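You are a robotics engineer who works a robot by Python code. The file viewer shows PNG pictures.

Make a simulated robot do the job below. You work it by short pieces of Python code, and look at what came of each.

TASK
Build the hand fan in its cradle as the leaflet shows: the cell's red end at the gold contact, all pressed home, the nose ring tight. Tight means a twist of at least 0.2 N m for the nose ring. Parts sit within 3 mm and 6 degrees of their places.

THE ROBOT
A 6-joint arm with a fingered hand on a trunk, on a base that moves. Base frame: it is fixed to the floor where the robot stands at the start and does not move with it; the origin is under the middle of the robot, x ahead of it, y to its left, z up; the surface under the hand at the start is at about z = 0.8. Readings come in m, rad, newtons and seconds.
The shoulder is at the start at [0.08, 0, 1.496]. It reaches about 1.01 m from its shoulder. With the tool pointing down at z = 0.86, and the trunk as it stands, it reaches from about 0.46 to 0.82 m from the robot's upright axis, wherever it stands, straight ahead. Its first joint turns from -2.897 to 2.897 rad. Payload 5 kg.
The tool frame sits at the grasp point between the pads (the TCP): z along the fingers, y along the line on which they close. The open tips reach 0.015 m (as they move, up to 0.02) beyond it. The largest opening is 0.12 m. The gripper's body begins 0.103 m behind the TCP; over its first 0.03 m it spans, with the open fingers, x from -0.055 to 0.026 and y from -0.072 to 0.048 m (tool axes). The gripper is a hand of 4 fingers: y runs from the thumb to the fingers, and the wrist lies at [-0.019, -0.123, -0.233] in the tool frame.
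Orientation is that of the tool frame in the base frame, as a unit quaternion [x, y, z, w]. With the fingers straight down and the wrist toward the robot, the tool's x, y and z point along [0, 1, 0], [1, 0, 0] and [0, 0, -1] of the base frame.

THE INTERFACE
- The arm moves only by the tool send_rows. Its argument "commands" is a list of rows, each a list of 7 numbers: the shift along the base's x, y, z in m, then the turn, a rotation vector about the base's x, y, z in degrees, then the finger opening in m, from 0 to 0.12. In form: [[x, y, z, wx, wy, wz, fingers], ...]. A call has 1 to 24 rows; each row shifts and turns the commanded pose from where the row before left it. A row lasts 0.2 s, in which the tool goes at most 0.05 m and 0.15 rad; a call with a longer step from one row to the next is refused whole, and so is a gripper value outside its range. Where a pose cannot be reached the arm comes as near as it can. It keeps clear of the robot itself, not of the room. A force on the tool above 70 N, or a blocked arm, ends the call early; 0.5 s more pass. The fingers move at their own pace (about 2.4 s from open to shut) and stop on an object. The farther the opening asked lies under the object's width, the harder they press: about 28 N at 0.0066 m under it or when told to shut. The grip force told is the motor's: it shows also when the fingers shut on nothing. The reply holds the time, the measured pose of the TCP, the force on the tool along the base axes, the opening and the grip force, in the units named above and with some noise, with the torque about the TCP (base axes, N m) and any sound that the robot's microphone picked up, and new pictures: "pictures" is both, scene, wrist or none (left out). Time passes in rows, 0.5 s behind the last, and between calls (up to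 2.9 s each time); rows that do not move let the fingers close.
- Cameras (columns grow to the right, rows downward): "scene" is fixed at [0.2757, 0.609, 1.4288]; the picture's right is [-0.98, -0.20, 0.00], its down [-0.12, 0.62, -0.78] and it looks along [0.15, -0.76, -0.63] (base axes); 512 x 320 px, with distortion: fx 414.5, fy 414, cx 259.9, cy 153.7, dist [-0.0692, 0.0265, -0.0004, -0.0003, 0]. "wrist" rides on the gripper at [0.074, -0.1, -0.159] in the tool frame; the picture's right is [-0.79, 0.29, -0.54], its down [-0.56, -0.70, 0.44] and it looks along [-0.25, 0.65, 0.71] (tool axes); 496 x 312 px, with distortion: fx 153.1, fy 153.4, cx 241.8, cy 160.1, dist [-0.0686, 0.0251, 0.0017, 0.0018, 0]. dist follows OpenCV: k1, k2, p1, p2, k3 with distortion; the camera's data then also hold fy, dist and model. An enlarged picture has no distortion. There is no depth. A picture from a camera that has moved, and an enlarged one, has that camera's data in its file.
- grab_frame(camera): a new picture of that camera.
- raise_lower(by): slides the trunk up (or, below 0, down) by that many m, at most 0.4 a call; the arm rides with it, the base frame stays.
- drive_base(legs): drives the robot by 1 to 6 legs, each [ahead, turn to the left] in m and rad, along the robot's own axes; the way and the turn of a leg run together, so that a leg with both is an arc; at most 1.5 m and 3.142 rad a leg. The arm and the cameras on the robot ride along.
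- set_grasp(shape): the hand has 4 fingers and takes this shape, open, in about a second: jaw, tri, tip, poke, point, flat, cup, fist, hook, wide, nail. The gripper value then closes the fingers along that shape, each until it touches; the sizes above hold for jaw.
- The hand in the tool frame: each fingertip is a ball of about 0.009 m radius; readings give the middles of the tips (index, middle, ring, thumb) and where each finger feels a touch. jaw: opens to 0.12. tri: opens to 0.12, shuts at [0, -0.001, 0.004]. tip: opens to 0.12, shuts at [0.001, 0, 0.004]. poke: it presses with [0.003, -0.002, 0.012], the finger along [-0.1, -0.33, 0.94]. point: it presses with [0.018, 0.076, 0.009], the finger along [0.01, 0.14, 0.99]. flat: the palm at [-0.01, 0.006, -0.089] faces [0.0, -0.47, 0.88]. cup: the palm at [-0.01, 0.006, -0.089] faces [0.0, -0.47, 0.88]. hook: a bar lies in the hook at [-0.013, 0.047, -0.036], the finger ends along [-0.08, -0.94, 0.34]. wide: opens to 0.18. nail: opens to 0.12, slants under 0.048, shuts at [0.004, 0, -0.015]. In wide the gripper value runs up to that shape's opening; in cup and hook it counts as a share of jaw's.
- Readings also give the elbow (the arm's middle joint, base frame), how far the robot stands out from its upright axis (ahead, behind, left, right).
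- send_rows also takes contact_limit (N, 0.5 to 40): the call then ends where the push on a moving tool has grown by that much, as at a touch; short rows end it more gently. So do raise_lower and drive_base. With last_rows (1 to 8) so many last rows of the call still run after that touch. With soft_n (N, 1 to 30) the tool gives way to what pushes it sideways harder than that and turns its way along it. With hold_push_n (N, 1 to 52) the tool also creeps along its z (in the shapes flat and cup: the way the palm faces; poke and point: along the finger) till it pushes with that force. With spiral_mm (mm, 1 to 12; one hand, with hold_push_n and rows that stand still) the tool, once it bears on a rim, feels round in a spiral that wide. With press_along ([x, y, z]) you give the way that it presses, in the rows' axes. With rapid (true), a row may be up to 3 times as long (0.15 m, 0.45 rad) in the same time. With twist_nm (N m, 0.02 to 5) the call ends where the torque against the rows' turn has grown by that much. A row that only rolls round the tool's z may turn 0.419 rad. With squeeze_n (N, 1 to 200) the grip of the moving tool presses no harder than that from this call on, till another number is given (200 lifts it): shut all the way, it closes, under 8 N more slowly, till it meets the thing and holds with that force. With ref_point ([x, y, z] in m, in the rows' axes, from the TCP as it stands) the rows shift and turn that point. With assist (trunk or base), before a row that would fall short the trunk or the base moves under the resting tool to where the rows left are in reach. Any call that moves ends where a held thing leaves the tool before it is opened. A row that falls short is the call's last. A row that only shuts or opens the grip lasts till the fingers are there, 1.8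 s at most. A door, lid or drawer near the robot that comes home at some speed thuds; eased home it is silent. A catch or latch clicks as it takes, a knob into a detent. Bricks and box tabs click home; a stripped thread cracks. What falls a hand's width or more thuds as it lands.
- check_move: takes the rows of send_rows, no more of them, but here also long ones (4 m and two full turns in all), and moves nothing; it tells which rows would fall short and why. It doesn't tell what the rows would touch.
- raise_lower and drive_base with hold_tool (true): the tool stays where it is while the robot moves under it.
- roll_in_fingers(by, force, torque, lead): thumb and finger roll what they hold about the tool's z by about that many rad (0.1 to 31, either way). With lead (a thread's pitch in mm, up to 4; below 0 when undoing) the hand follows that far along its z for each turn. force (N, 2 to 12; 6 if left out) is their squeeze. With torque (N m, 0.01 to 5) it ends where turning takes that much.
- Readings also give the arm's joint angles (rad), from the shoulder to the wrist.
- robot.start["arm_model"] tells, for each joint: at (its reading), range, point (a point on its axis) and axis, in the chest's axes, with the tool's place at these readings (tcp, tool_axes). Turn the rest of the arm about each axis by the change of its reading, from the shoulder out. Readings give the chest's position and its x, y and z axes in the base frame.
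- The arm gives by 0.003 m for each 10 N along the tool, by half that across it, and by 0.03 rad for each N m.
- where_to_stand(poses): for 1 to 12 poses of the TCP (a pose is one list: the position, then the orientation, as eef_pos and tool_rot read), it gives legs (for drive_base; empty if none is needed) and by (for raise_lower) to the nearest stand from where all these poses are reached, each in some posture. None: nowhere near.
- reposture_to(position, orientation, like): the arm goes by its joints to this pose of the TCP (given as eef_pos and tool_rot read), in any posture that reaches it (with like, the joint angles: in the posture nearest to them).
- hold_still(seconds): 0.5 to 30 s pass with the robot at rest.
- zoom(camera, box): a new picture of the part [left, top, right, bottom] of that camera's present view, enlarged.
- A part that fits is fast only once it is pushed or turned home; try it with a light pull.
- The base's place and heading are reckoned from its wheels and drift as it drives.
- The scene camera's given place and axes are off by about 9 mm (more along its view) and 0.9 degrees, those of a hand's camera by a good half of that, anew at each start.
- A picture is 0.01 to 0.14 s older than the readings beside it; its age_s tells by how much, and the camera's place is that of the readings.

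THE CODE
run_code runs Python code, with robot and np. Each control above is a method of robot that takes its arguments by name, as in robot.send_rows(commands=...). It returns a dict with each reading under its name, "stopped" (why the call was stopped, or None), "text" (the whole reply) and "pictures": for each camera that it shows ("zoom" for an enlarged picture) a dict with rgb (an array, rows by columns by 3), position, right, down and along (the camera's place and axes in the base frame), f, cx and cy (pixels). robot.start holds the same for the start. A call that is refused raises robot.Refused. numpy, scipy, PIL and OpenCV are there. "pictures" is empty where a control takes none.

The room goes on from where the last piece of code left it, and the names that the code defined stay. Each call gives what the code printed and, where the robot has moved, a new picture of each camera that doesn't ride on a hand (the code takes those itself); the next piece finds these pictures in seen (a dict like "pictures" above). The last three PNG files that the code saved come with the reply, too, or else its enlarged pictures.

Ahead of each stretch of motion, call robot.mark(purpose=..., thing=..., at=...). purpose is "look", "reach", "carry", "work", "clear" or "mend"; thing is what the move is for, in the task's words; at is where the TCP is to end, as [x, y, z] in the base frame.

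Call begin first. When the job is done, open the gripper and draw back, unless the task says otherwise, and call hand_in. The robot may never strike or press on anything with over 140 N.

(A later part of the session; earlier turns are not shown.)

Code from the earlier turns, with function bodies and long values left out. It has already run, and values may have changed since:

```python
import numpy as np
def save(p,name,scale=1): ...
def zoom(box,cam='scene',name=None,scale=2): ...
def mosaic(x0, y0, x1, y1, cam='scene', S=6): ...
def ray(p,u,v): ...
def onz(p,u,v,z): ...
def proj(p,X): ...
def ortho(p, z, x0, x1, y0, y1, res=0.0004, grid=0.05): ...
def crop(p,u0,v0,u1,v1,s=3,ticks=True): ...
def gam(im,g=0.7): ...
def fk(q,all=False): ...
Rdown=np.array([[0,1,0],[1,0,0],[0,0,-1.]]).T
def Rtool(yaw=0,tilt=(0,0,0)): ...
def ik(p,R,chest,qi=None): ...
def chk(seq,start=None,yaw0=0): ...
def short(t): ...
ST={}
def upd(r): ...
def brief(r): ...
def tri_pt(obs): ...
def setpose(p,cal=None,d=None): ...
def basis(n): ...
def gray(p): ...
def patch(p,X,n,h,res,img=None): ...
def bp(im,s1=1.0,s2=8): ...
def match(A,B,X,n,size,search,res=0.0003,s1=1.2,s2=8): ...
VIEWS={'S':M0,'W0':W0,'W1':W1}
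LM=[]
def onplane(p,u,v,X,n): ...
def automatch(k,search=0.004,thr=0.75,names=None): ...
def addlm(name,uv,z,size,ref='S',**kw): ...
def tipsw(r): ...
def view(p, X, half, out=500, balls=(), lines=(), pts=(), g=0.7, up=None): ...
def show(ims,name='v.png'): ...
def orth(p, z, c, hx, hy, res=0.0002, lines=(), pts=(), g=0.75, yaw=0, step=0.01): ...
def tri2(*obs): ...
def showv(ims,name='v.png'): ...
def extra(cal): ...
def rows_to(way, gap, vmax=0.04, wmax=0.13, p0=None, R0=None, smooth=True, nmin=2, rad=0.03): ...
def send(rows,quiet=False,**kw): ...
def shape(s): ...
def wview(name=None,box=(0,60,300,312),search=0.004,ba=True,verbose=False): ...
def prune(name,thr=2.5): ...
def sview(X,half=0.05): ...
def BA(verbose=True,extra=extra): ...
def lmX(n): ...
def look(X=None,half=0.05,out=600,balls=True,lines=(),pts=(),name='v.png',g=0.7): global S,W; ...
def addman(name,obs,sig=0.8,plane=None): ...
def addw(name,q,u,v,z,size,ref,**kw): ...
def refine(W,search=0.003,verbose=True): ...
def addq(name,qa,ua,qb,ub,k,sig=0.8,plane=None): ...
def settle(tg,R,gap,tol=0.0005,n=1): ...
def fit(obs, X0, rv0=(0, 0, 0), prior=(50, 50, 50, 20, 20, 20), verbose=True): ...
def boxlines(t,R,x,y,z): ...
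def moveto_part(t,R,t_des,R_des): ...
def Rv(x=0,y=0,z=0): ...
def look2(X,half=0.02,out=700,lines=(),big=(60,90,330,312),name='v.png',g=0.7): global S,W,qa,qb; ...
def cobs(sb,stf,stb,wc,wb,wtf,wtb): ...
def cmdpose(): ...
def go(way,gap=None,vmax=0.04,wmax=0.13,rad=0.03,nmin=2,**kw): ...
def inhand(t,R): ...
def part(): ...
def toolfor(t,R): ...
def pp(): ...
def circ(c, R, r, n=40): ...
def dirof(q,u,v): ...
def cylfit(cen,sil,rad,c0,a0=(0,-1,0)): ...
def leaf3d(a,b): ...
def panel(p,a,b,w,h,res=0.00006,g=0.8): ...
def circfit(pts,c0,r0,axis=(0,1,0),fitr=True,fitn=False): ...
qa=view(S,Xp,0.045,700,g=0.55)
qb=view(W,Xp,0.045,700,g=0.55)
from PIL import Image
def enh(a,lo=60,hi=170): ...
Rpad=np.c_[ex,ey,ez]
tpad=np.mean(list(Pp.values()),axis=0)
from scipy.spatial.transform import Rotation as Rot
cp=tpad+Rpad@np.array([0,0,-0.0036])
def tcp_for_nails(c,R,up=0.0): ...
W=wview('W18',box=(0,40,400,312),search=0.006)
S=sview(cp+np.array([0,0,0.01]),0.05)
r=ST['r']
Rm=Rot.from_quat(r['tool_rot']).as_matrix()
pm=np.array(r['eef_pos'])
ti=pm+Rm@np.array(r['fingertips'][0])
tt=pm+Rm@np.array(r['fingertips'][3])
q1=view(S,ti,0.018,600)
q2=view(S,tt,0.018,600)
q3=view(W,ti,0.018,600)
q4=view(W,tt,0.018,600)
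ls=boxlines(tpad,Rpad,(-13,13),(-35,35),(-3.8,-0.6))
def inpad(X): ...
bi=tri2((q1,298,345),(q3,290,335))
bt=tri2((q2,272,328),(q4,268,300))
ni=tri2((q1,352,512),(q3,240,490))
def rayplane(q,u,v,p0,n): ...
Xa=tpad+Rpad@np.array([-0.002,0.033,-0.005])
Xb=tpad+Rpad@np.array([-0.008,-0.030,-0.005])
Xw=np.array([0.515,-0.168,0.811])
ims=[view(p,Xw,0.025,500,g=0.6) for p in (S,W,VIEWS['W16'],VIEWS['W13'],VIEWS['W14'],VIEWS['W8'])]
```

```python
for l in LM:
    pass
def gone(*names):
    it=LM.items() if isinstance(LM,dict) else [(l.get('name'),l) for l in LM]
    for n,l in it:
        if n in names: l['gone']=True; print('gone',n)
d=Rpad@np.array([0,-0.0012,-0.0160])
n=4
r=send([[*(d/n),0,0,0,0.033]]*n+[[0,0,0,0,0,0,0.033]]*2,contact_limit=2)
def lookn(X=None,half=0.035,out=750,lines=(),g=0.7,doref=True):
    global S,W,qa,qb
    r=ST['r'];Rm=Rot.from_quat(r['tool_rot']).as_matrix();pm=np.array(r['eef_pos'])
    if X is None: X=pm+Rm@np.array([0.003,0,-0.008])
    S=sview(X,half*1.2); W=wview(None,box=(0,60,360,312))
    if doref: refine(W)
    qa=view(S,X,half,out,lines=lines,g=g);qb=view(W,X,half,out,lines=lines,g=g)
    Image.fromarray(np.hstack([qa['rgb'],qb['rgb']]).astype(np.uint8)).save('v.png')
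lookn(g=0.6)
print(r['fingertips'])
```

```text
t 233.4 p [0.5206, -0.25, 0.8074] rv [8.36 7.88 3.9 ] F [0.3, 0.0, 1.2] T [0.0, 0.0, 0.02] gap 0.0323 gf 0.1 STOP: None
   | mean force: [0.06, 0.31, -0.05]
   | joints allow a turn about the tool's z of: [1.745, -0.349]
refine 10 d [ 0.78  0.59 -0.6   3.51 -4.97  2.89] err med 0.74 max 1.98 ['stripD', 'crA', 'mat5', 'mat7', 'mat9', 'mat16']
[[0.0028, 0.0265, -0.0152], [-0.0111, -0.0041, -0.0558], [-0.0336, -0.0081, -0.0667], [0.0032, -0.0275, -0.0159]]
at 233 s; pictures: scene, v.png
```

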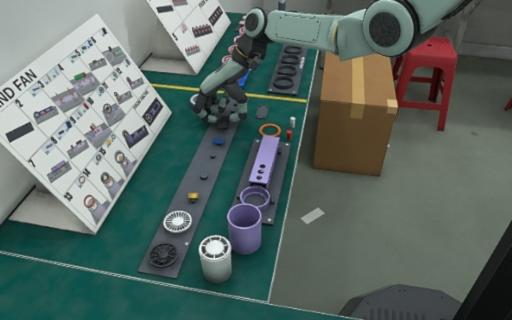

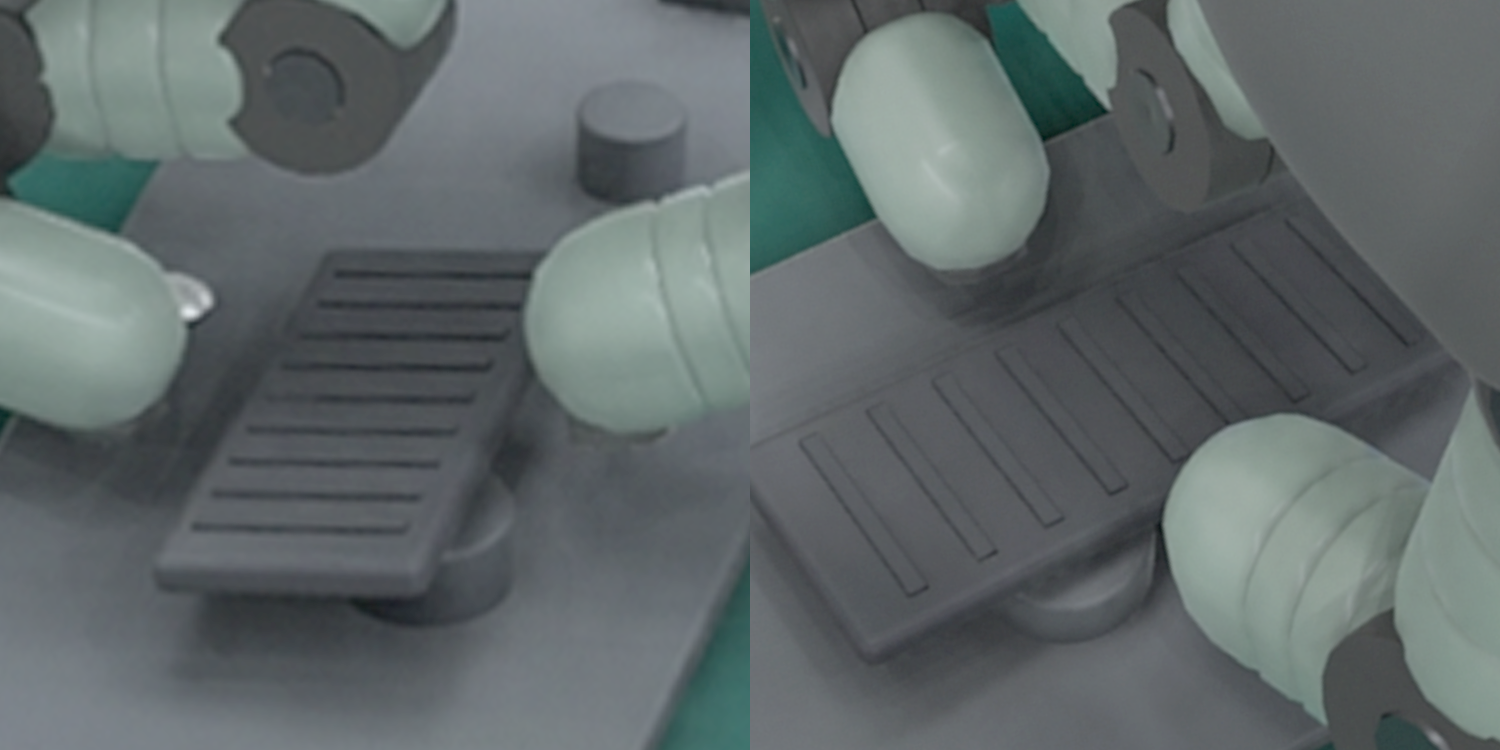

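```python
from scipy.optimize import least_squares
def tie(q,corr,sr=0.004,st=0.002):
    def mk(x):
        Rr=Rot.from_rotvec(x[:3]).as_matrix(); o=dict(q)
        o['position']=np.array(q['position'])+x[3:]
        for k in ('right','down','along'): o[k]=Rr@np.array(q[k])
        return o
    def pj(o,X):
        d=X-o['position']; z=d@o['along']; return np.array([o['cx']+o['f']*(d@o['right'])/z,o['cy']+o['f']*(d@o['down'])/z])
    def res(x):
        o=mk(x); return np.r_[np.concatenate([(pj(o,X)-np.array([u,v]))/1.5 for X,u,v in corr]),x[:3]/sr,x[3:]/st]
    s=least_squares(res,np.zeros(6),x_scale=1e-3); print('tie',np.round(np.degrees(s.x[:3]),2),np.round(s.x[3:]*1e3,2),np.round(s.fun[:-6]*1.5,1))
    return mk(s.x)
def padpt(x,y,z=0): return tpad+Rpad@np.array([x,y,z])*1e-3
qb2=tie(qb,[(padpt(-9.86,28),917-750,590),(padpt(9.86,28),810-750,438),(padpt(-9.86,-28),1418-750,340),(padpt(-9.86,-14),1300-750,397),(padpt(9.86,0),1068-750,320)])
bi=tri2((qa,95,337),(qb2,957-750,178)); bt=tri2((qa,628,330),(qb2,1273-750,522))
print(inpad(bi[0]),bi[1],inpad(bt[0]),bt[1])
print(inpad(rayplane(qa,570,444,bt[0]+Rpad[:,1]*0.004,Rpad[:,1])), inpad(rayplane(qa,132,440,bi[0]+Rpad[:,1]*0.0044,Rpad[:,1])))
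```

```text
tie [0.06 0.05 0.15] [0.16 0.01 1.01] [ 0.7 -1.1 -0.8  0.1 -1.  -0.2  2.9 -0.3 -2.   1.5]
[25.4  2.8  7.2] 0.45 [-25.3   1.7   8. ] 0.62
[-20.4   5.7  -2.2] [21.3  7.2 -1.7]
at 233 s; pictures: none, as the robot has not moved
```

```python
gone('pad0')
d=Rpad@np.array([0,-0.0015,-0.0012])
r=send([[*d,0,0,0,0.028],[0,0,0,0,0,0,0.028],[0,0,0,0,0,0,0.0],[0,0,0,0,0,0,0.0],[0,0,0,0,0,0,0.0]],squeeze_n=5)
print(r['fingertips'])
lookn(g=0.6,doref=False)
```

```text
gone pad0
t 235.4 p [0.5201, -0.2502, 0.8069] rv [8.28 7.79 3.81] F [-0.2, -0.8, 0.8] T [0.0, -0.02, -0.02] gap 0.0194 gf 4.9 STOP: None
   | mean force: [0.19, 0.0, 0.34]
   | touch: [[-0.0012, 0.0115, -0.0078], -, -, [-0.0024, -0.0142, -0.0068]]
   | joints allow a turn about the tool's z of: [1.745, -0.349]
[[0.0044, 0.0182, -0.0143], [-0.0114, -0.0049, -0.0639], [-0.033, -0.007, -0.0733], [0.0033, -0.0204, -0.0163]]
at 235 s; pictures: scene, v.png
```

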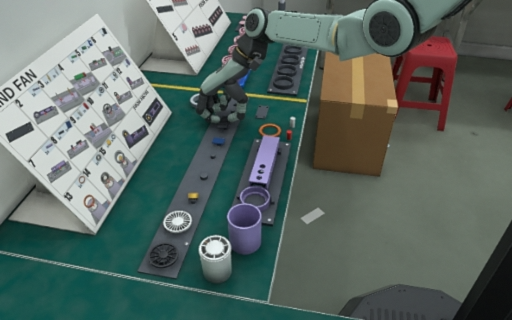

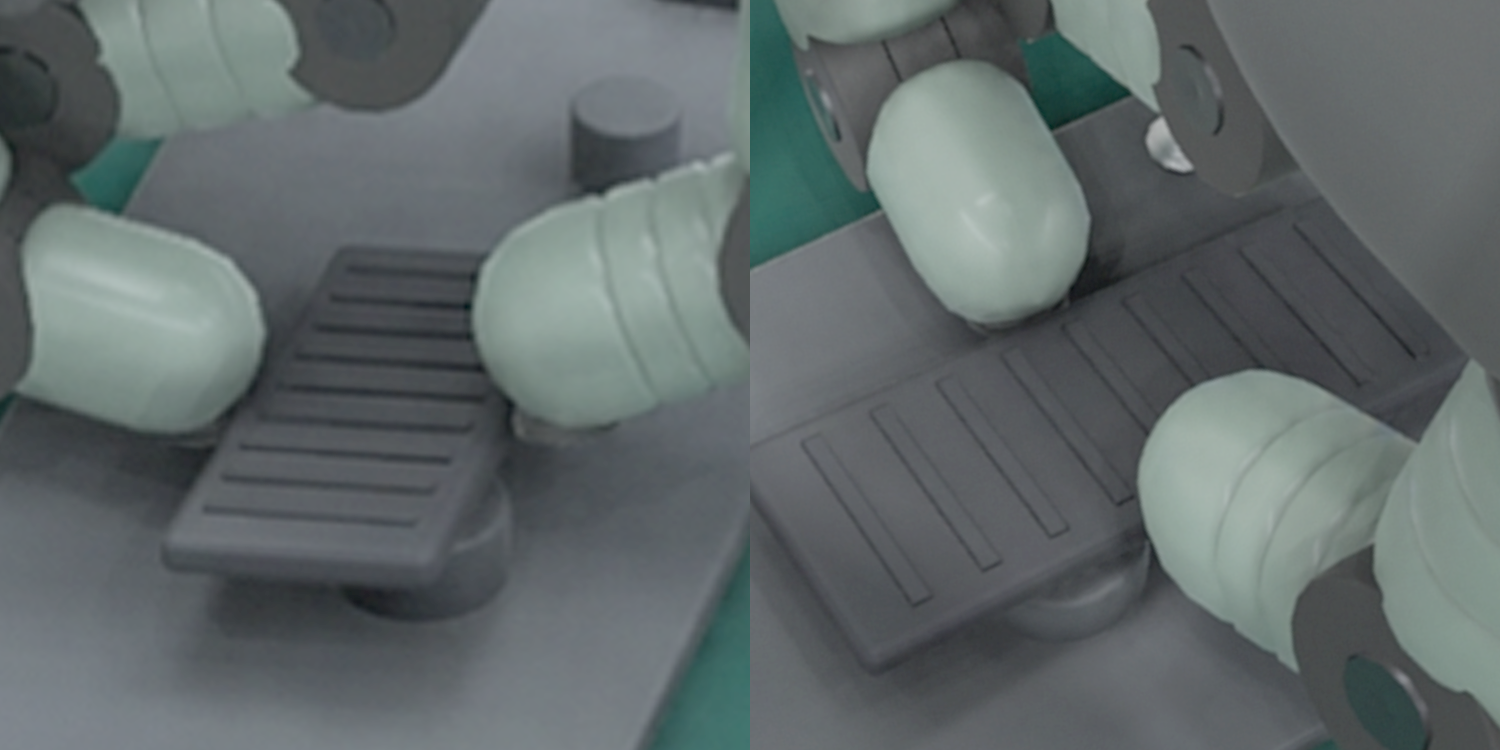

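```python
robot.mark(purpose='carry',thing='grip pad',at=[0.389,-0.136,0.83])
r=send([[0,0,0.004,0,0,0,0],[0,0,0.008,0,0,0,0],[0,0,0.008,0,0,0,0]])
print(r['fingertips'])
lookn(half=0.045,g=0.6,doref=False)
```

```text
t 236.3 p [0.5182, -0.2498, 0.8274] rv [8.28 7.79 3.81] F [0.2, 0.8, -0.3] T [-0.03, 0.0, 0.0] gap 0.019 gf 5.5 STOP: None
   | touch: [[-0.001, 0.0124, -0.0068], -, -, [-0.0017, -0.014, -0.0066]]
   | joints allow a turn about the tool's z of: [1.92, -0.524]
[[0.0058, 0.0182, -0.0142], [-0.0103, -0.0044, -0.0666], [-0.033, -0.0075, -0.0752], [0.0033, -0.0204, -0.0163]]
at 236 s; pictures: scene, v.png
```

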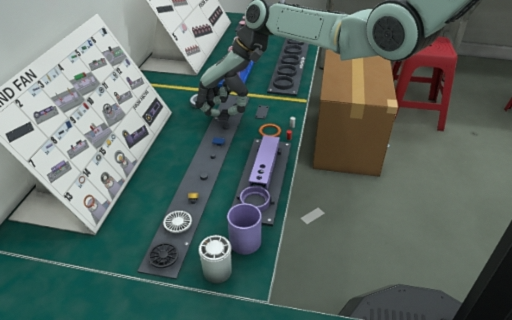

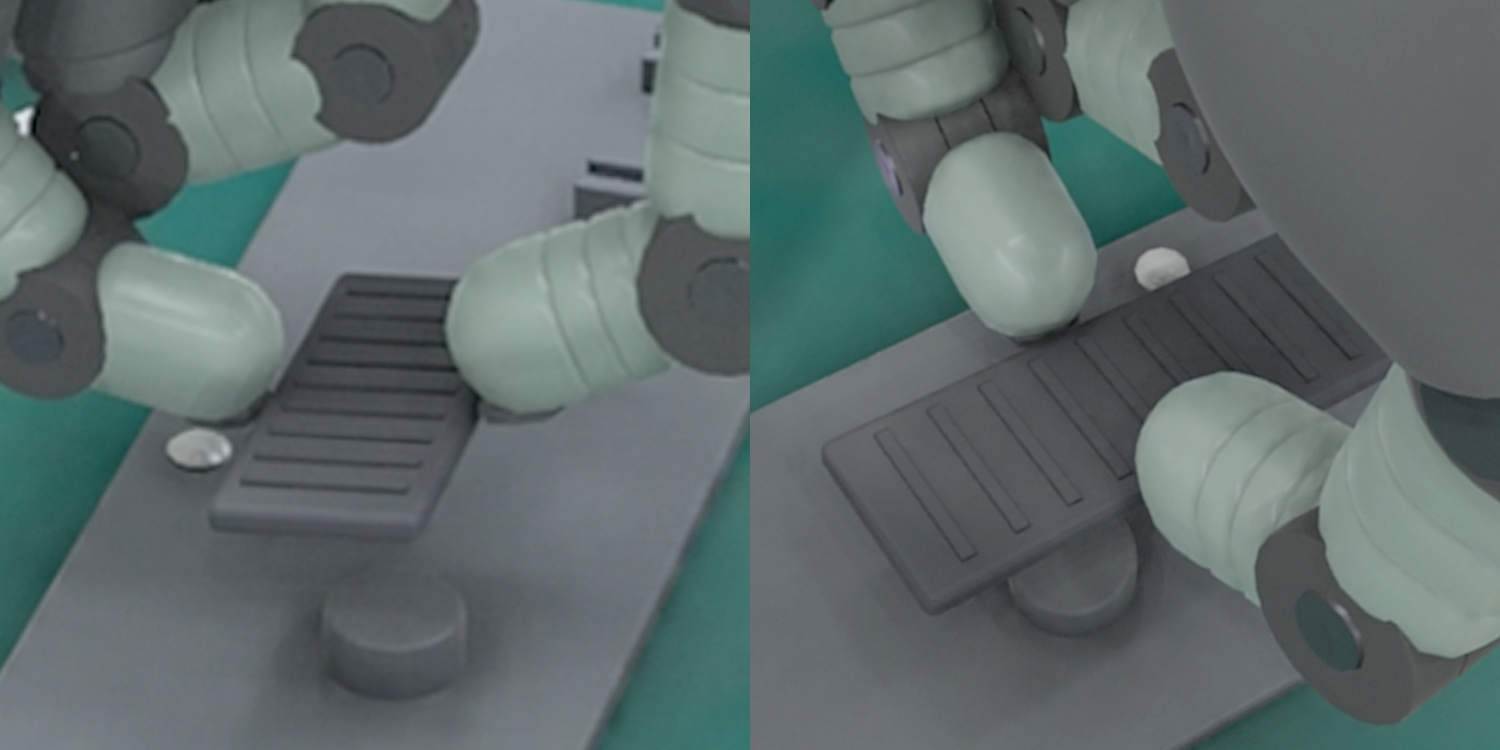

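```python
R1=Rv(0,2,0)@Rdown
r=go([np.array([0.51,-0.243,0.85]),np.array([0.41,-0.15,0.856]),(np.array([0.3877,-0.1356,0.839]),R1)],gap=0,vmax=0.03,nmin=8)
r=send([[0,0,0,0,0,0,0]])
lookn(X=np.array([0.3888,-0.135,0.838]),half=0.055,out=850,g=0.7)
```

```text
t 238.4 p [0.3901, -0.1371, 0.8386] rv [0.16 2.27 0.49] F [0.5, -0.1, 0.2] T [-0.01, 0.0, -0.01] gap 0.019 gf 4.9 STOP: None
   | touch: [[-0.0013, 0.0117, -0.007], -, -, [-0.0023, -0.0137, -0.0072]]
   | joints allow a turn about the tool's z of: [2.443, -2.094]
t 238.7 p [0.3904, -0.1373, 0.8387] rv [0.32 2.27 0.65] F [-0.1, 0.1, -0.2] T [0.0, 0.03, 0.01] gap 0.019 gf 5.3 STOP: None
   | mean force: [0.54, 0.13, -0.14]
   | touch: [[-0.0008, 0.0126, -0.0069], -, -, [-0.0023, -0.0146, -0.0069]]
   | joints allow a turn about the tool's z of: [2.443, -2.094]
refine 23 d [-0.72  0.29 -0.29 -0.94  1.62 -1.98] err med 0.30 max 2.30 ['stripD', 'crB', 'crC', 'mat7', 'mat13', 'c_s1', 'c_s2', 'c_s3', 'c_k1', 'c_k2', 'c_k3']
at 239 s; pictures: scene, v.png
```

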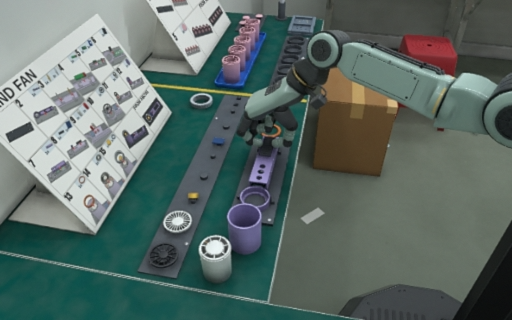

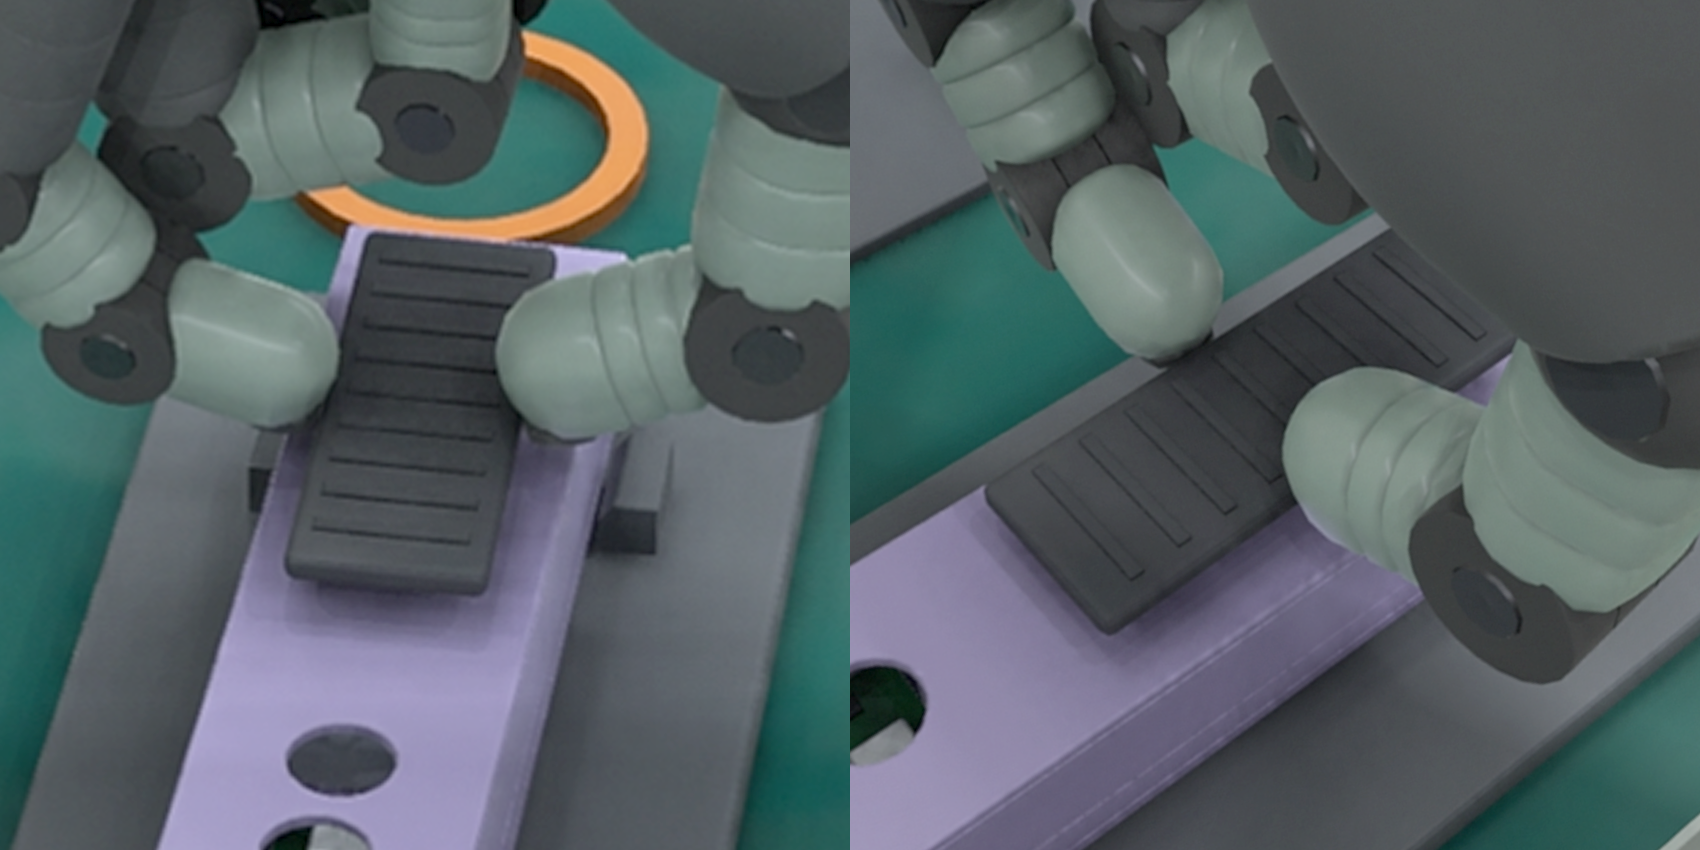

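```python
Xe=np.array([0.390,-0.10,0.838])
S2=sview(np.array([0.3888,-0.10,0.832]),0.095)
qe=view(S2,Xe,0.022,700,g=0.6); qf=view(W,Xe,0.022,700,g=0.6)
Image.fromarray(np.hstack([qe['rgb'],qf['rgb']]).astype(np.uint8)).save('a.png')
Xc=np.array([0.3888,-0.05,0.832])
qg=view(S2,Xc,0.04,800); qh=view(W,Xc,0.04,800)
Image.fromarray(np.hstack([qg['rgb'],qh['rgb']]).astype(np.uint8)).save('b.png')
```

```text
at 239 s; pictures: a.png, b.png
```

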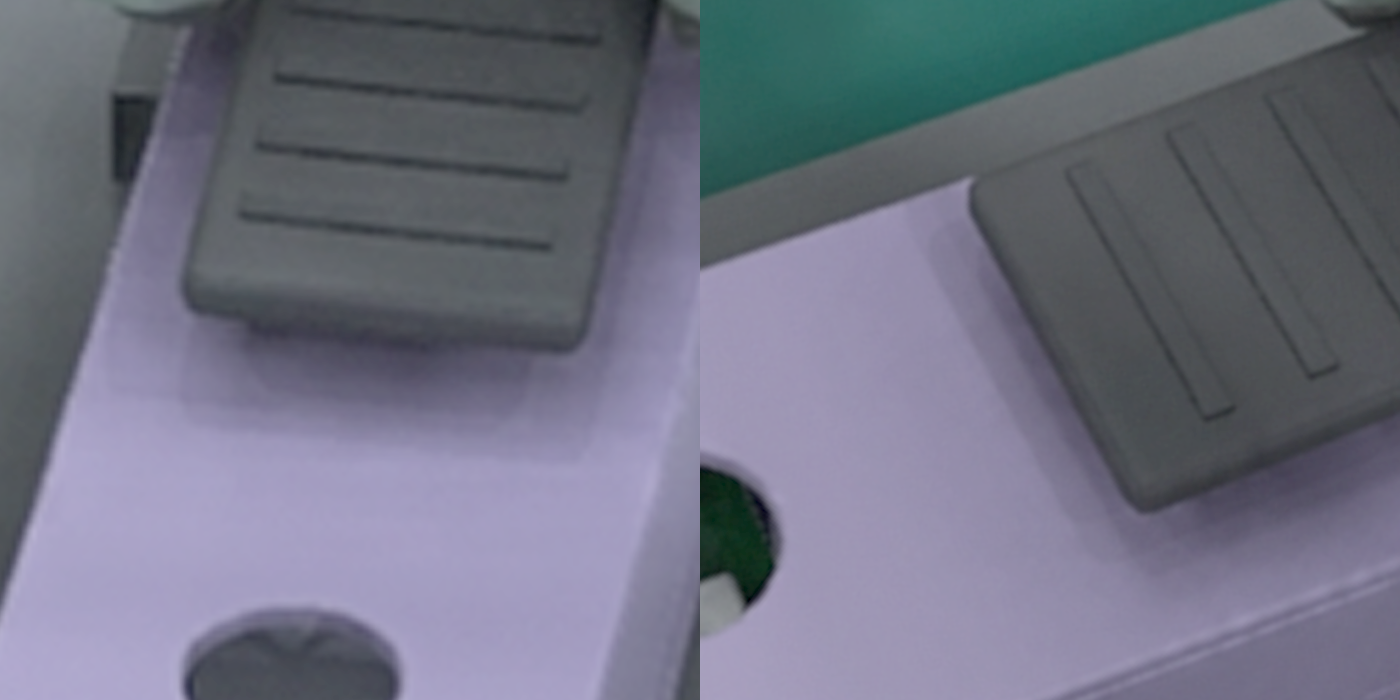

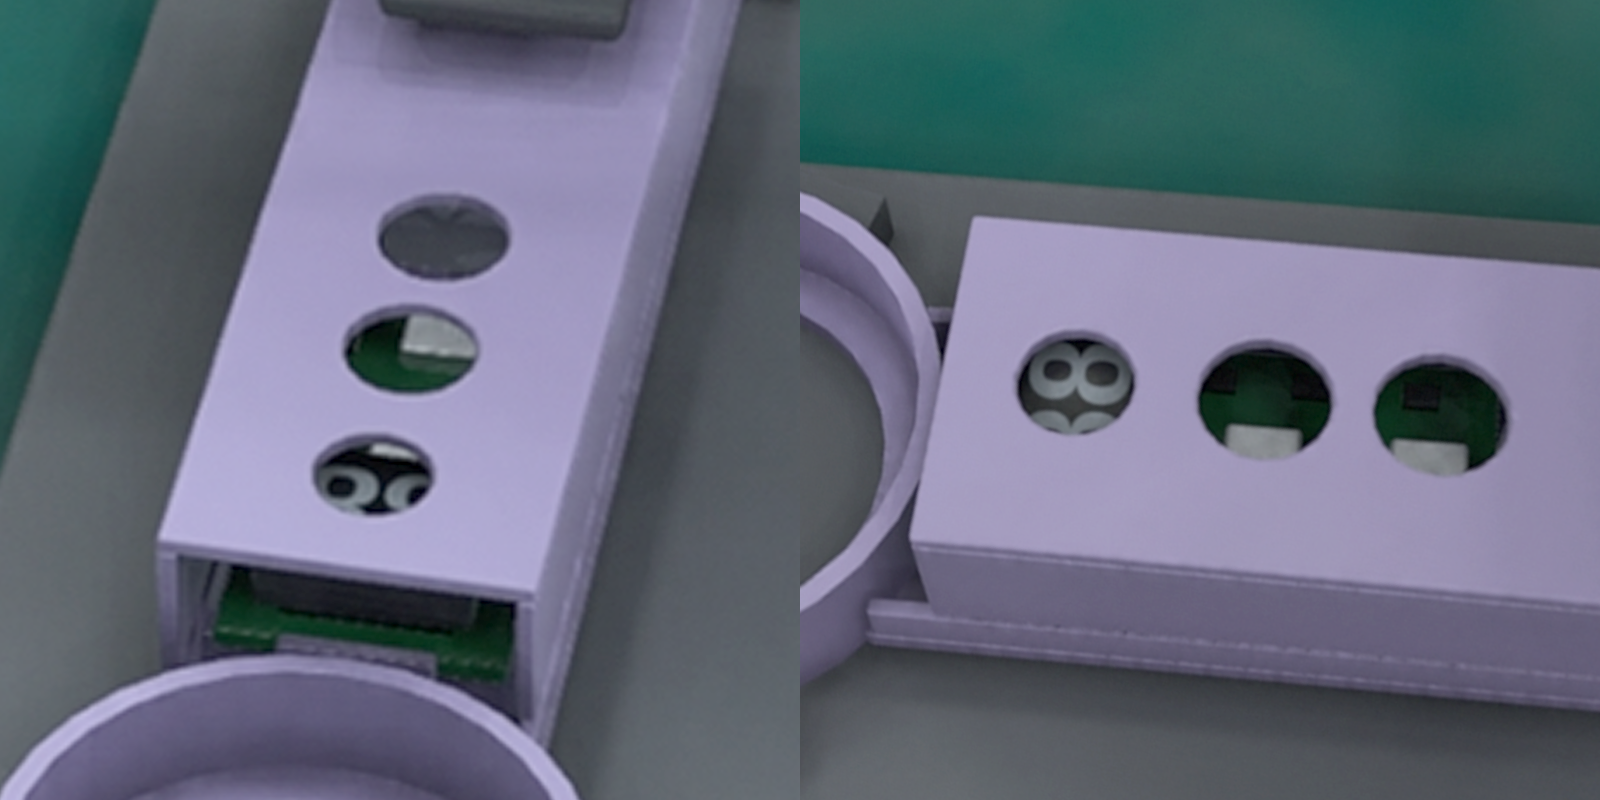

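```python
tc,Rc=fit([(qg,158,541,(19,0,0)),(qg,535,591,(-19,0,0)),(qh,173,216,(19,0,0)),(qh,110,540,(-19,0,0)),(qa,349,224,(19,-159,0)),(qa,626,254,(-19,-159,0)),
 (qh,799,268,(19,0,0),(19,-159,0)),(qh,799,603,(-19,0,0),(-19,-159,0)),(qb,0,557,(19,0,0),(19,-159,0))],(0.3888,-0.023,0.8323),prior=(50,50,50,0.3,0.3,20))
tp_,Rp_=fit([(qa,313,525,(9.86,29,0)),(qa,469,540,(-9.86,29,0)),(qa,380,259,(9.86,-27,0)),(qa,528,273,(-9.86,-27,0)),
 (qb,188,467,(9.86,28,0)),(qb,286,576,(-9.86,28,0)),(qb,528,251,(9.86,-28,0)),(qb,629,335,(-9.86,-28,0))],(0.39,-0.132,0.845))
goal=tc+Rc@np.array([0,-0.109,0.0037]); print('goal',goal, 'delta',(goal-tp_)*1e3, Rot.from_matrix(Rc@Rp_.T).as_rotvec(degrees=True))
```

```text
fit [ 0.3892 -0.024   0.8332] rv [ 0.2  -0.17 -0.21] sd [0.09 0.09 0.13 0.07 0.19 0.05] res mm [-0.27 -0.19  0.12  0.07  0.04 -0.24 -0.07 -0.12 -0.17 -0.11 -0.1  -0.13 -0.05  0.11  0.81]
fit [ 0.3886 -0.1335  0.8447] rv [ 0.03 -0.55  1.44] sd [0.08 0.12 0.14 0.16 0.45 0.12] res mm [ 0.06  0.01 -0.01  0.07 -0.03 -0.01  0.02  0.01 -0.08  0.07  0.04 -0.19 -0.11 -0.05  0.18  0.06]
goal [ 0.3888 -0.133   0.8365] delta [ 0.1875  0.4225 -8.194 ] [ 0.1793  0.3813 -1.6528]
at 239 s; pictures: none, as the robot has not moved
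```

```python
rows=[[0.0001,0.0002,-0.003,0.1,0.2,-0.8,0]]*2+[[0,0,-0.002,0,0,0,0]]*3
r=send(rows,contact_limit=2.5)
lookn(X=np.array([0.3888,-0.135,0.836]),half=0.055,out=850,g=0.7)
```

```text
t 240.1 p [0.3896, -0.1355, 0.8315] rv [ 0.32  2.43 -0.97] F [0.8, 0.2, -0.6] T [0.02, 0.0, -0.03] gap 0.0187 gf 5.2 STOP: stopped in row 4: the force on the tool changed by as much as was asked; the commanded pose now lies on the row's line, as far along as the tool got
   | touch: [[-0.0008, 0.0122, -0.0072], -, -, [-0.0016, -0.0142, -0.0063]]
   | joints allow a turn about the tool's z of: [2.443, -2.269]
   | heard: snap
   | stopped in row 4: the force on the tool changed by as much as was asked; the commanded pose now lies on the row's line, as far along as the tool got
refine 19 d [-0.02 -0.35  0.45  0.36 -1.08 -1.56] err med 0.28 max 2.32 ['stripD', 'crB', 'crC', 'mat13', 'c_s1', 'c_s2', 'c_k1', 'c_k2', 'c_k3']
at 240 s; pictures: scene, v.png
```

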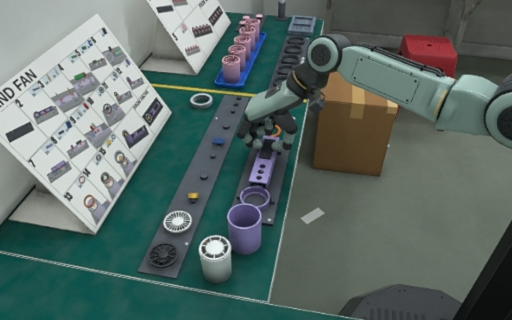

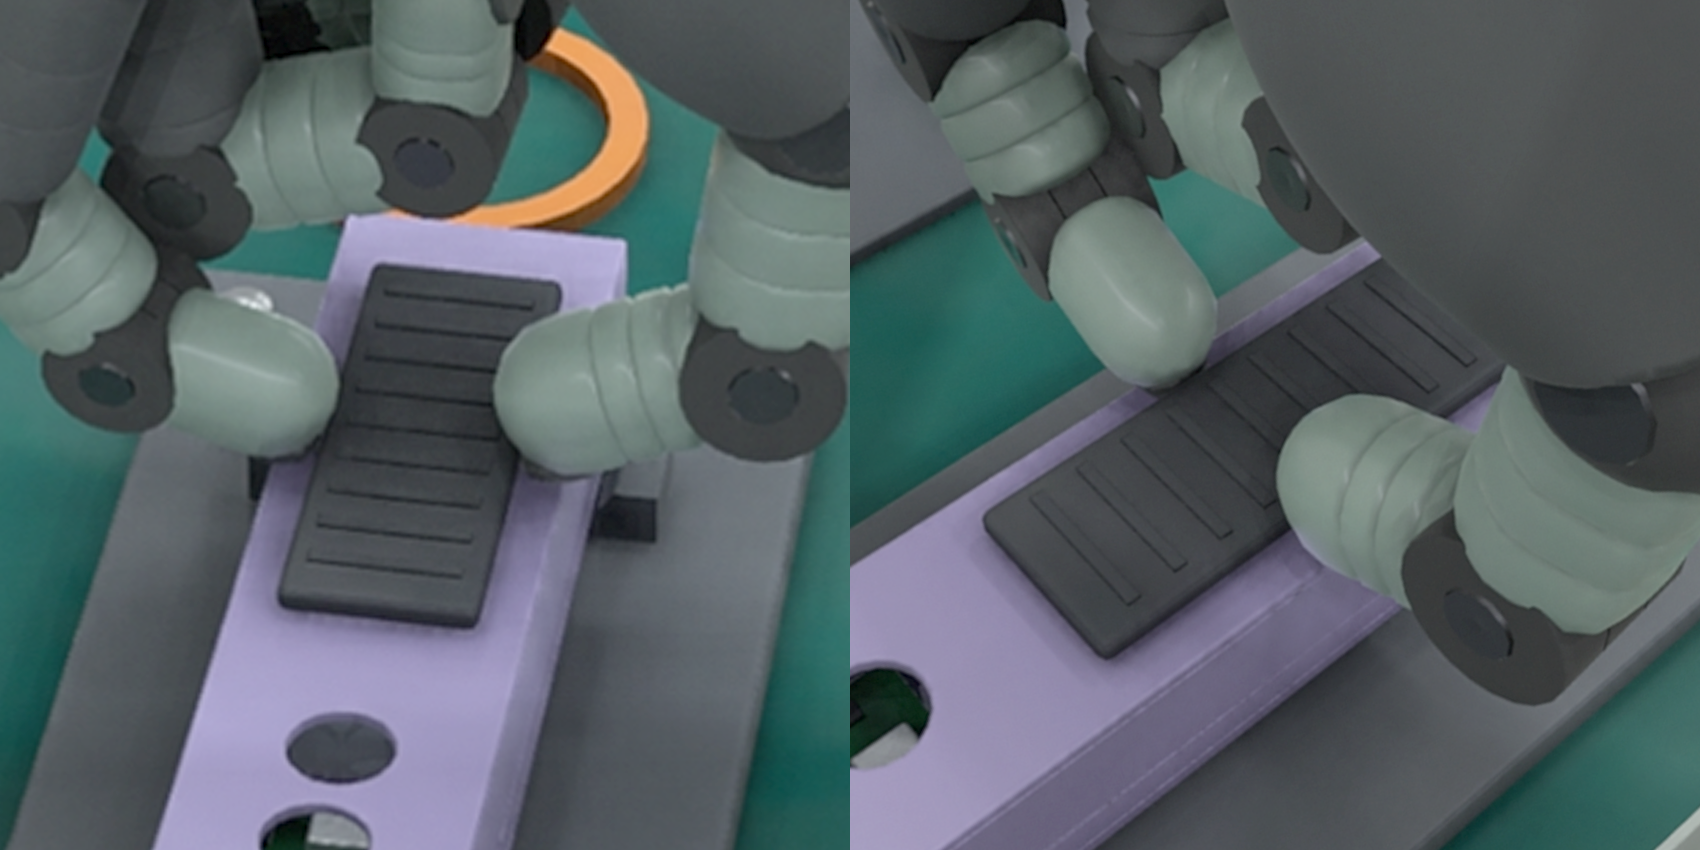

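```python
robot.mark(purpose='work',thing='grip pad',at=[0.3896,-0.1355,0.830])
r=send([[0,0,0,0,0,0,0]]*4,hold_push_n=6)
lookn(X=np.array([0.3888,-0.135,0.836]),half=0.055,out=850,g=0.7)
Xw=np.array([0.515,-0.168,0.811])
Sw=sview(Xw,0.03)
qw={k:view(p,Xw,0.022,700,g=0.7) for k,p in (('S',Sw),('W18',VIEWS['W18']),('W16',VIEWS['W16']),('W13',VIEWS['W13']))}
L=list(qw.values())
Image.fromarray(np.vstack([np.hstack([q['rgb'] for q in L[:2]]),np.hstack([q['rgb'] for q in L[2:]])]).astype(np.uint8)).save('b.png')
```

```text
t 241.1 p [0.3907, -0.1366, 0.8299] rv [ 0.08  2.51 -0.97] F [-0.7, 2.1, 5.9] T [-0.04, -0.02, 0.04] gap 0.0196 gf 4.9 STOP: None
   | mean force: [-1.44, 1.04, 3.96]
   | touch: [[-0.0016, 0.0107, -0.0081], -, -, [-0.0008, -0.0155, -0.0063]]
   | joints allow a turn about the tool's z of: [2.443, -2.443]
refine 18 d [-0.55  0.51  0.4   0.57  0.86 -1.44] err med 0.32 max 2.36 ['stripD', 'crB', 'crC', 'c_s1', 'c_s2', 'c_k1', 'c_k2', 'c_k3']
at 241 s; pictures: scene, v.png, b.png
```

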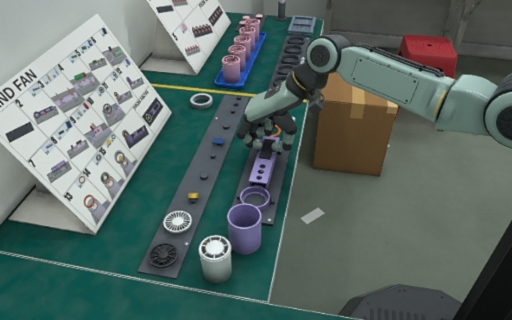

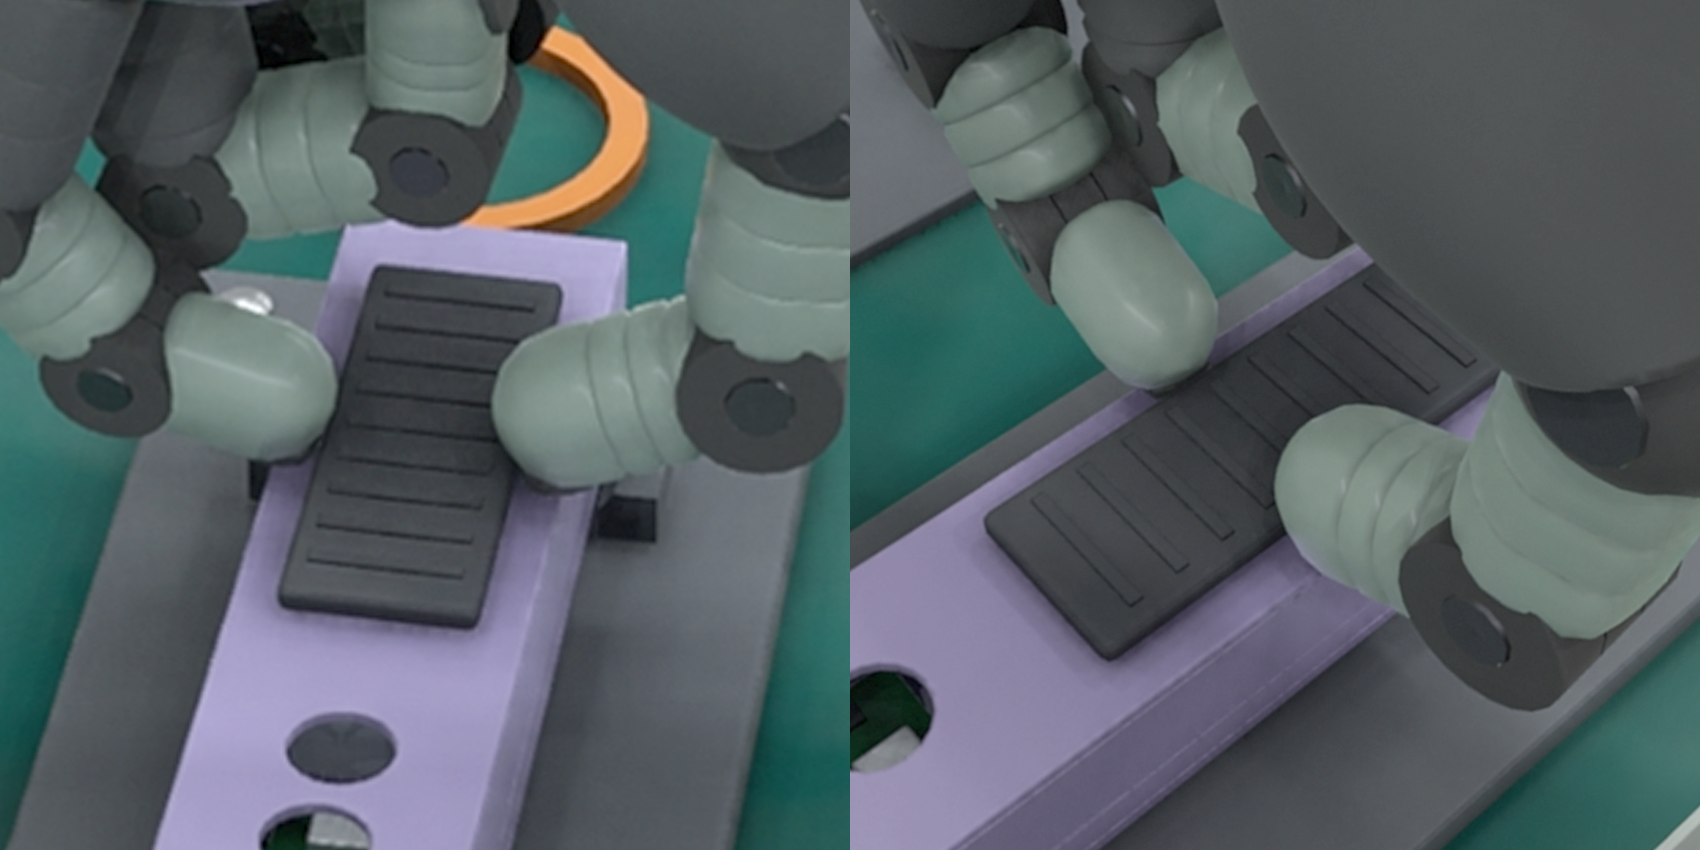

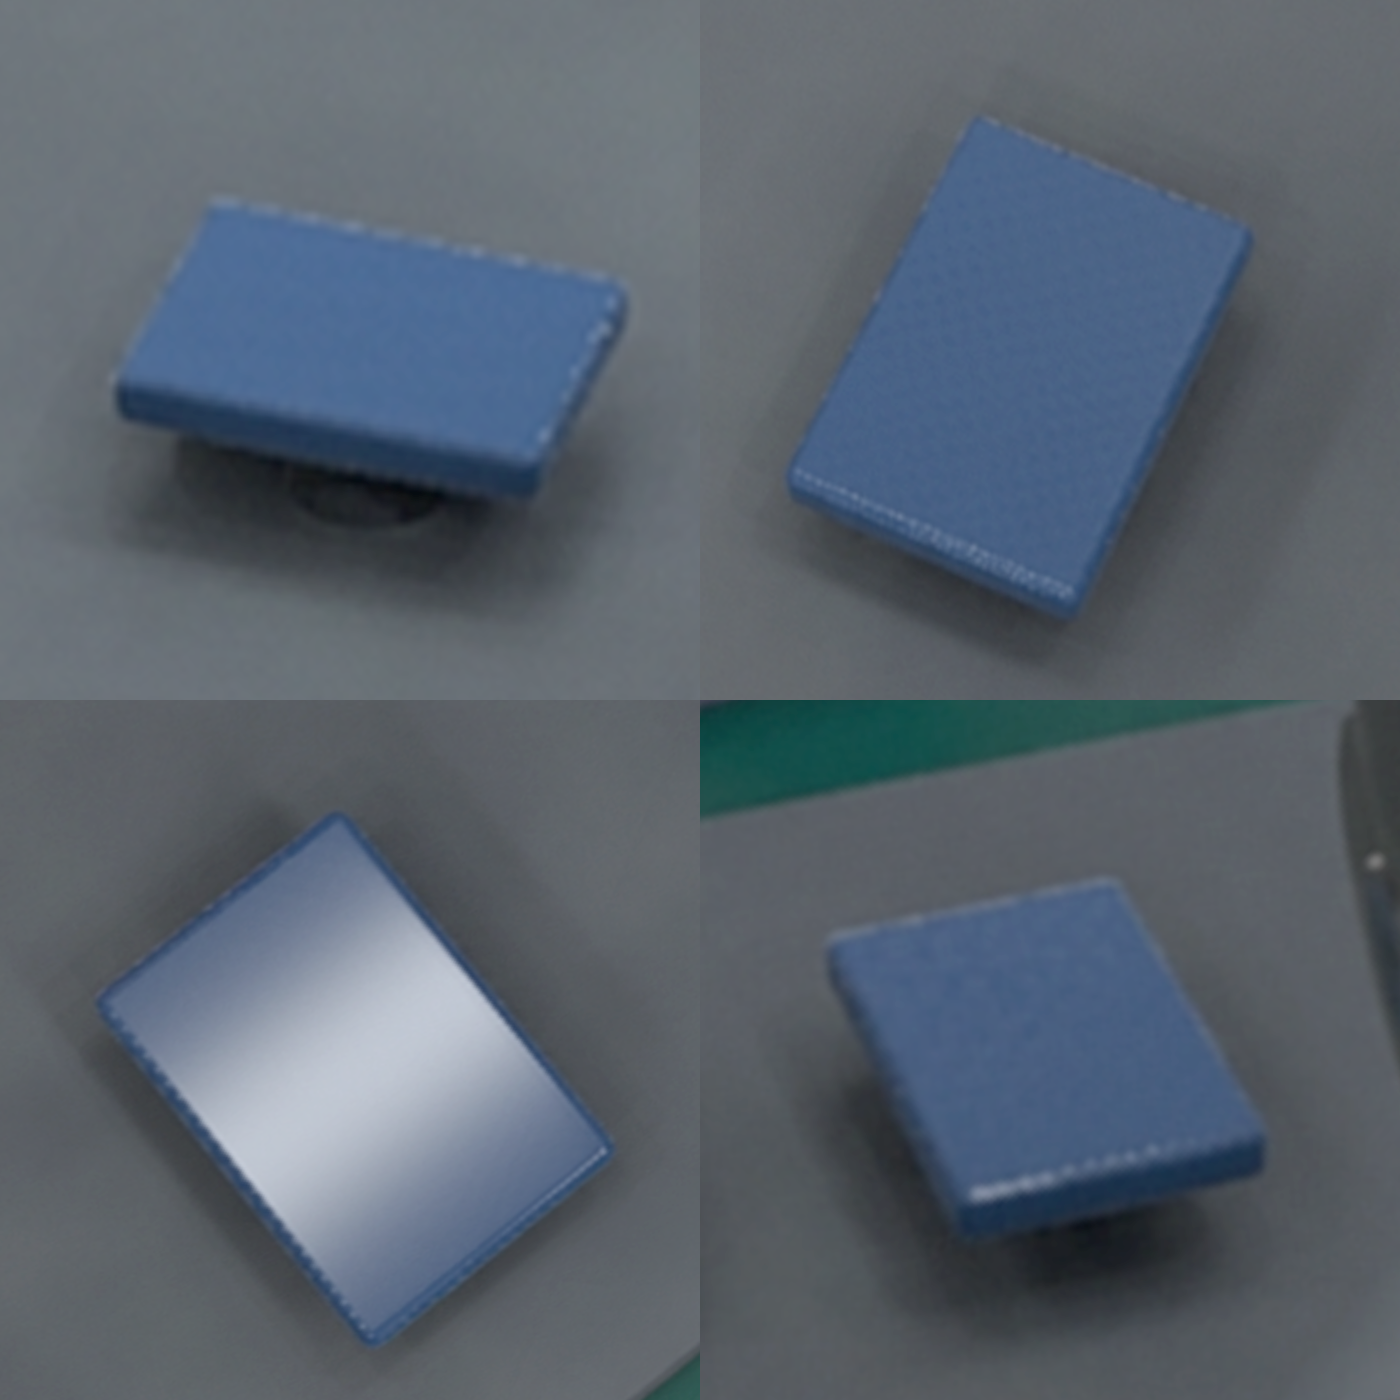

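```python
tp_,Rp_=fit([(qa,308,559,(9.86,29,0)),(qa,462,575,(-9.86,29,0)),(qa,384,293,(9.86,-27,0)),(qa,534,308,(-9.86,-27,0)),
 (qb,188,495,(9.86,28,0)),(qb,285,603,(-9.86,28,0)),(qb,520,281,(9.86,-28,0)),(qb,621,363,(-9.86,-28,0))],(0.39,-0.132,0.838))
a,b=14,10
tw,Rw=fit([(qw['S'],214,198,(a,-b,0)),(qw['S'],631,280,(-a,-b,0)),(qw['S'],113,379,(a,b,0)),(qw['S'],540,460,(-a,b,0)),
 (qw['W18'],275,113,(a,b,0)),(qw['W18'],556,229,(a,-b,0)),(qw['W18'],87,472,(-a,b,0)),(qw['W18'],381,600,(-a,-b,0)),
 (qw['W13'],125,237,(a,b,0)),(qw['W13'],418,177,(a,-b,0)),(qw['W13'],568,428,(-a,-b,0)),(qw['W13'],258,497,(-a,b,0))],Xw)
ls=boxlines(tw,Rw,(-a,a),(-b,b),(-3,0))
L=[view(p,Xw,0.022,600,g=0.7,lines=ls) for p in (Sw,VIEWS['W18'],VIEWS['W13'])]
Image.fromarray(np.hstack([q['rgb'] for q in L]).astype(np.uint8)).save('b.png')
```

```text
fit [ 0.3885 -0.1325  0.8378] rv [ 0.12 -0.26 -0.23] sd [0.08 0.12 0.14 0.16 0.45 0.12] res mm [-0.06 -0.13 -0.04  0.1   0.26 -0.08 -0.08  0.08 -0.09  0.24  0.18 -0.24 -0.18  0.03  0.01 -0.03]
fit [ 0.5133 -0.167   0.814 ] rv [0.29 1.26 0.08] sd [0.06 0.05 0.08 0.37 0.26 0.18] res mm [-0.21  0.04  0.06 -0.35 -0.31  0.05 -0.3  -0.1  -0.06 -0.32  0.29 -0.24 -0.59  0.03 -0.21  0.3  -0.04  0.1   0.11  0.15  0.44  0.17  0.19  0.13]
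at 241 s; pictures: b.png
```

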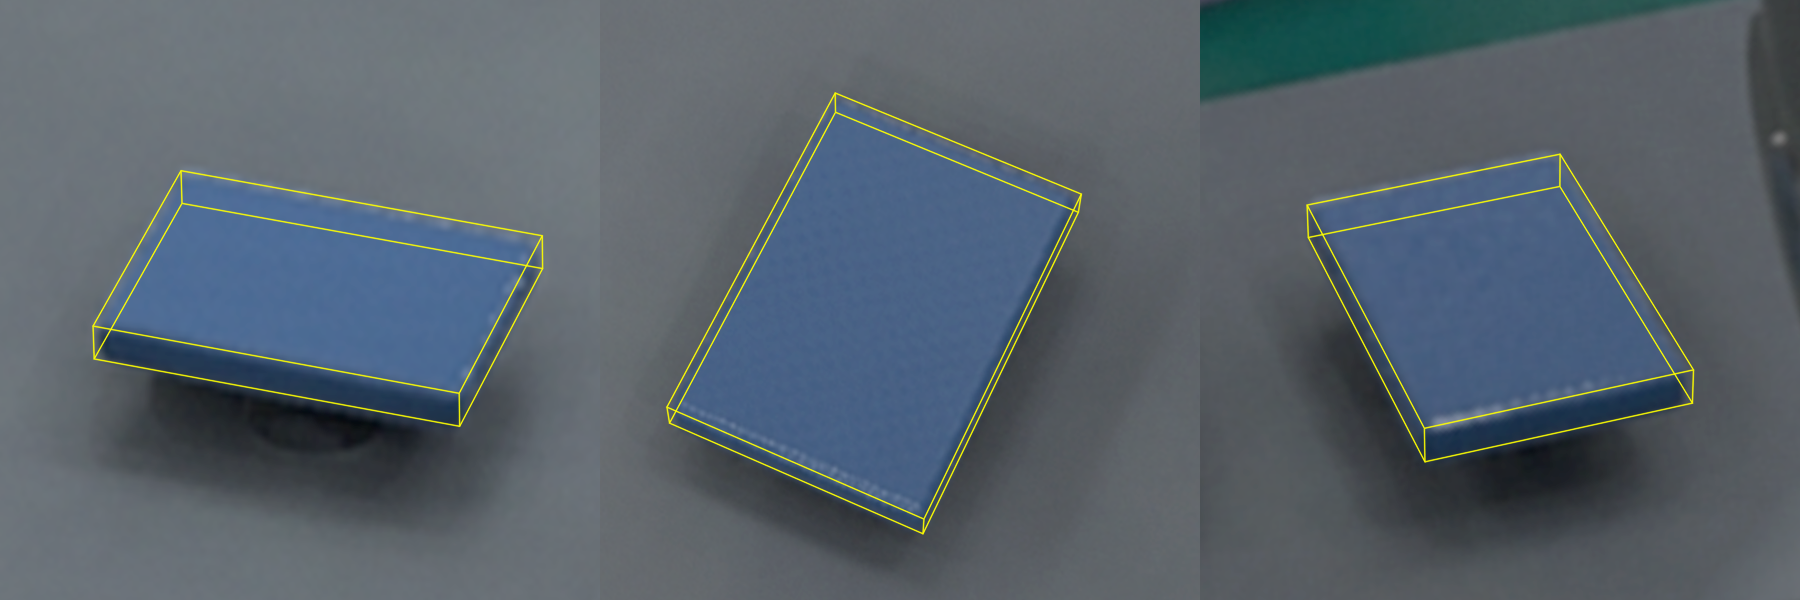

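```python
r=send([[0,0,0.0025,0,0,0,0]]*2+[[0,0,0,0,0,0,0]]*2)
lookn(X=np.array([0.3888,-0.135,0.836]),half=0.055,out=850,g=0.7,doref=False)
```

```text
t 242.1 p [0.3894, -0.1352, 0.8327] rv [ 0.16  2.76 -1.05] F [-0.3, 0.6, -1.4] T [-0.03, 0.01, 0.04] gap 0.019 gf 5.3 STOP: None
   | mean force: [0.13, 0.5, -0.85]
   | touch: [[-0.0016, 0.0112, -0.007], -, -, [-0.0012, -0.0153, -0.0059]]
   | joints allow a turn about the tool's z of: [2.443, -2.269]
at 242 s; pictures: scene, v.png
```

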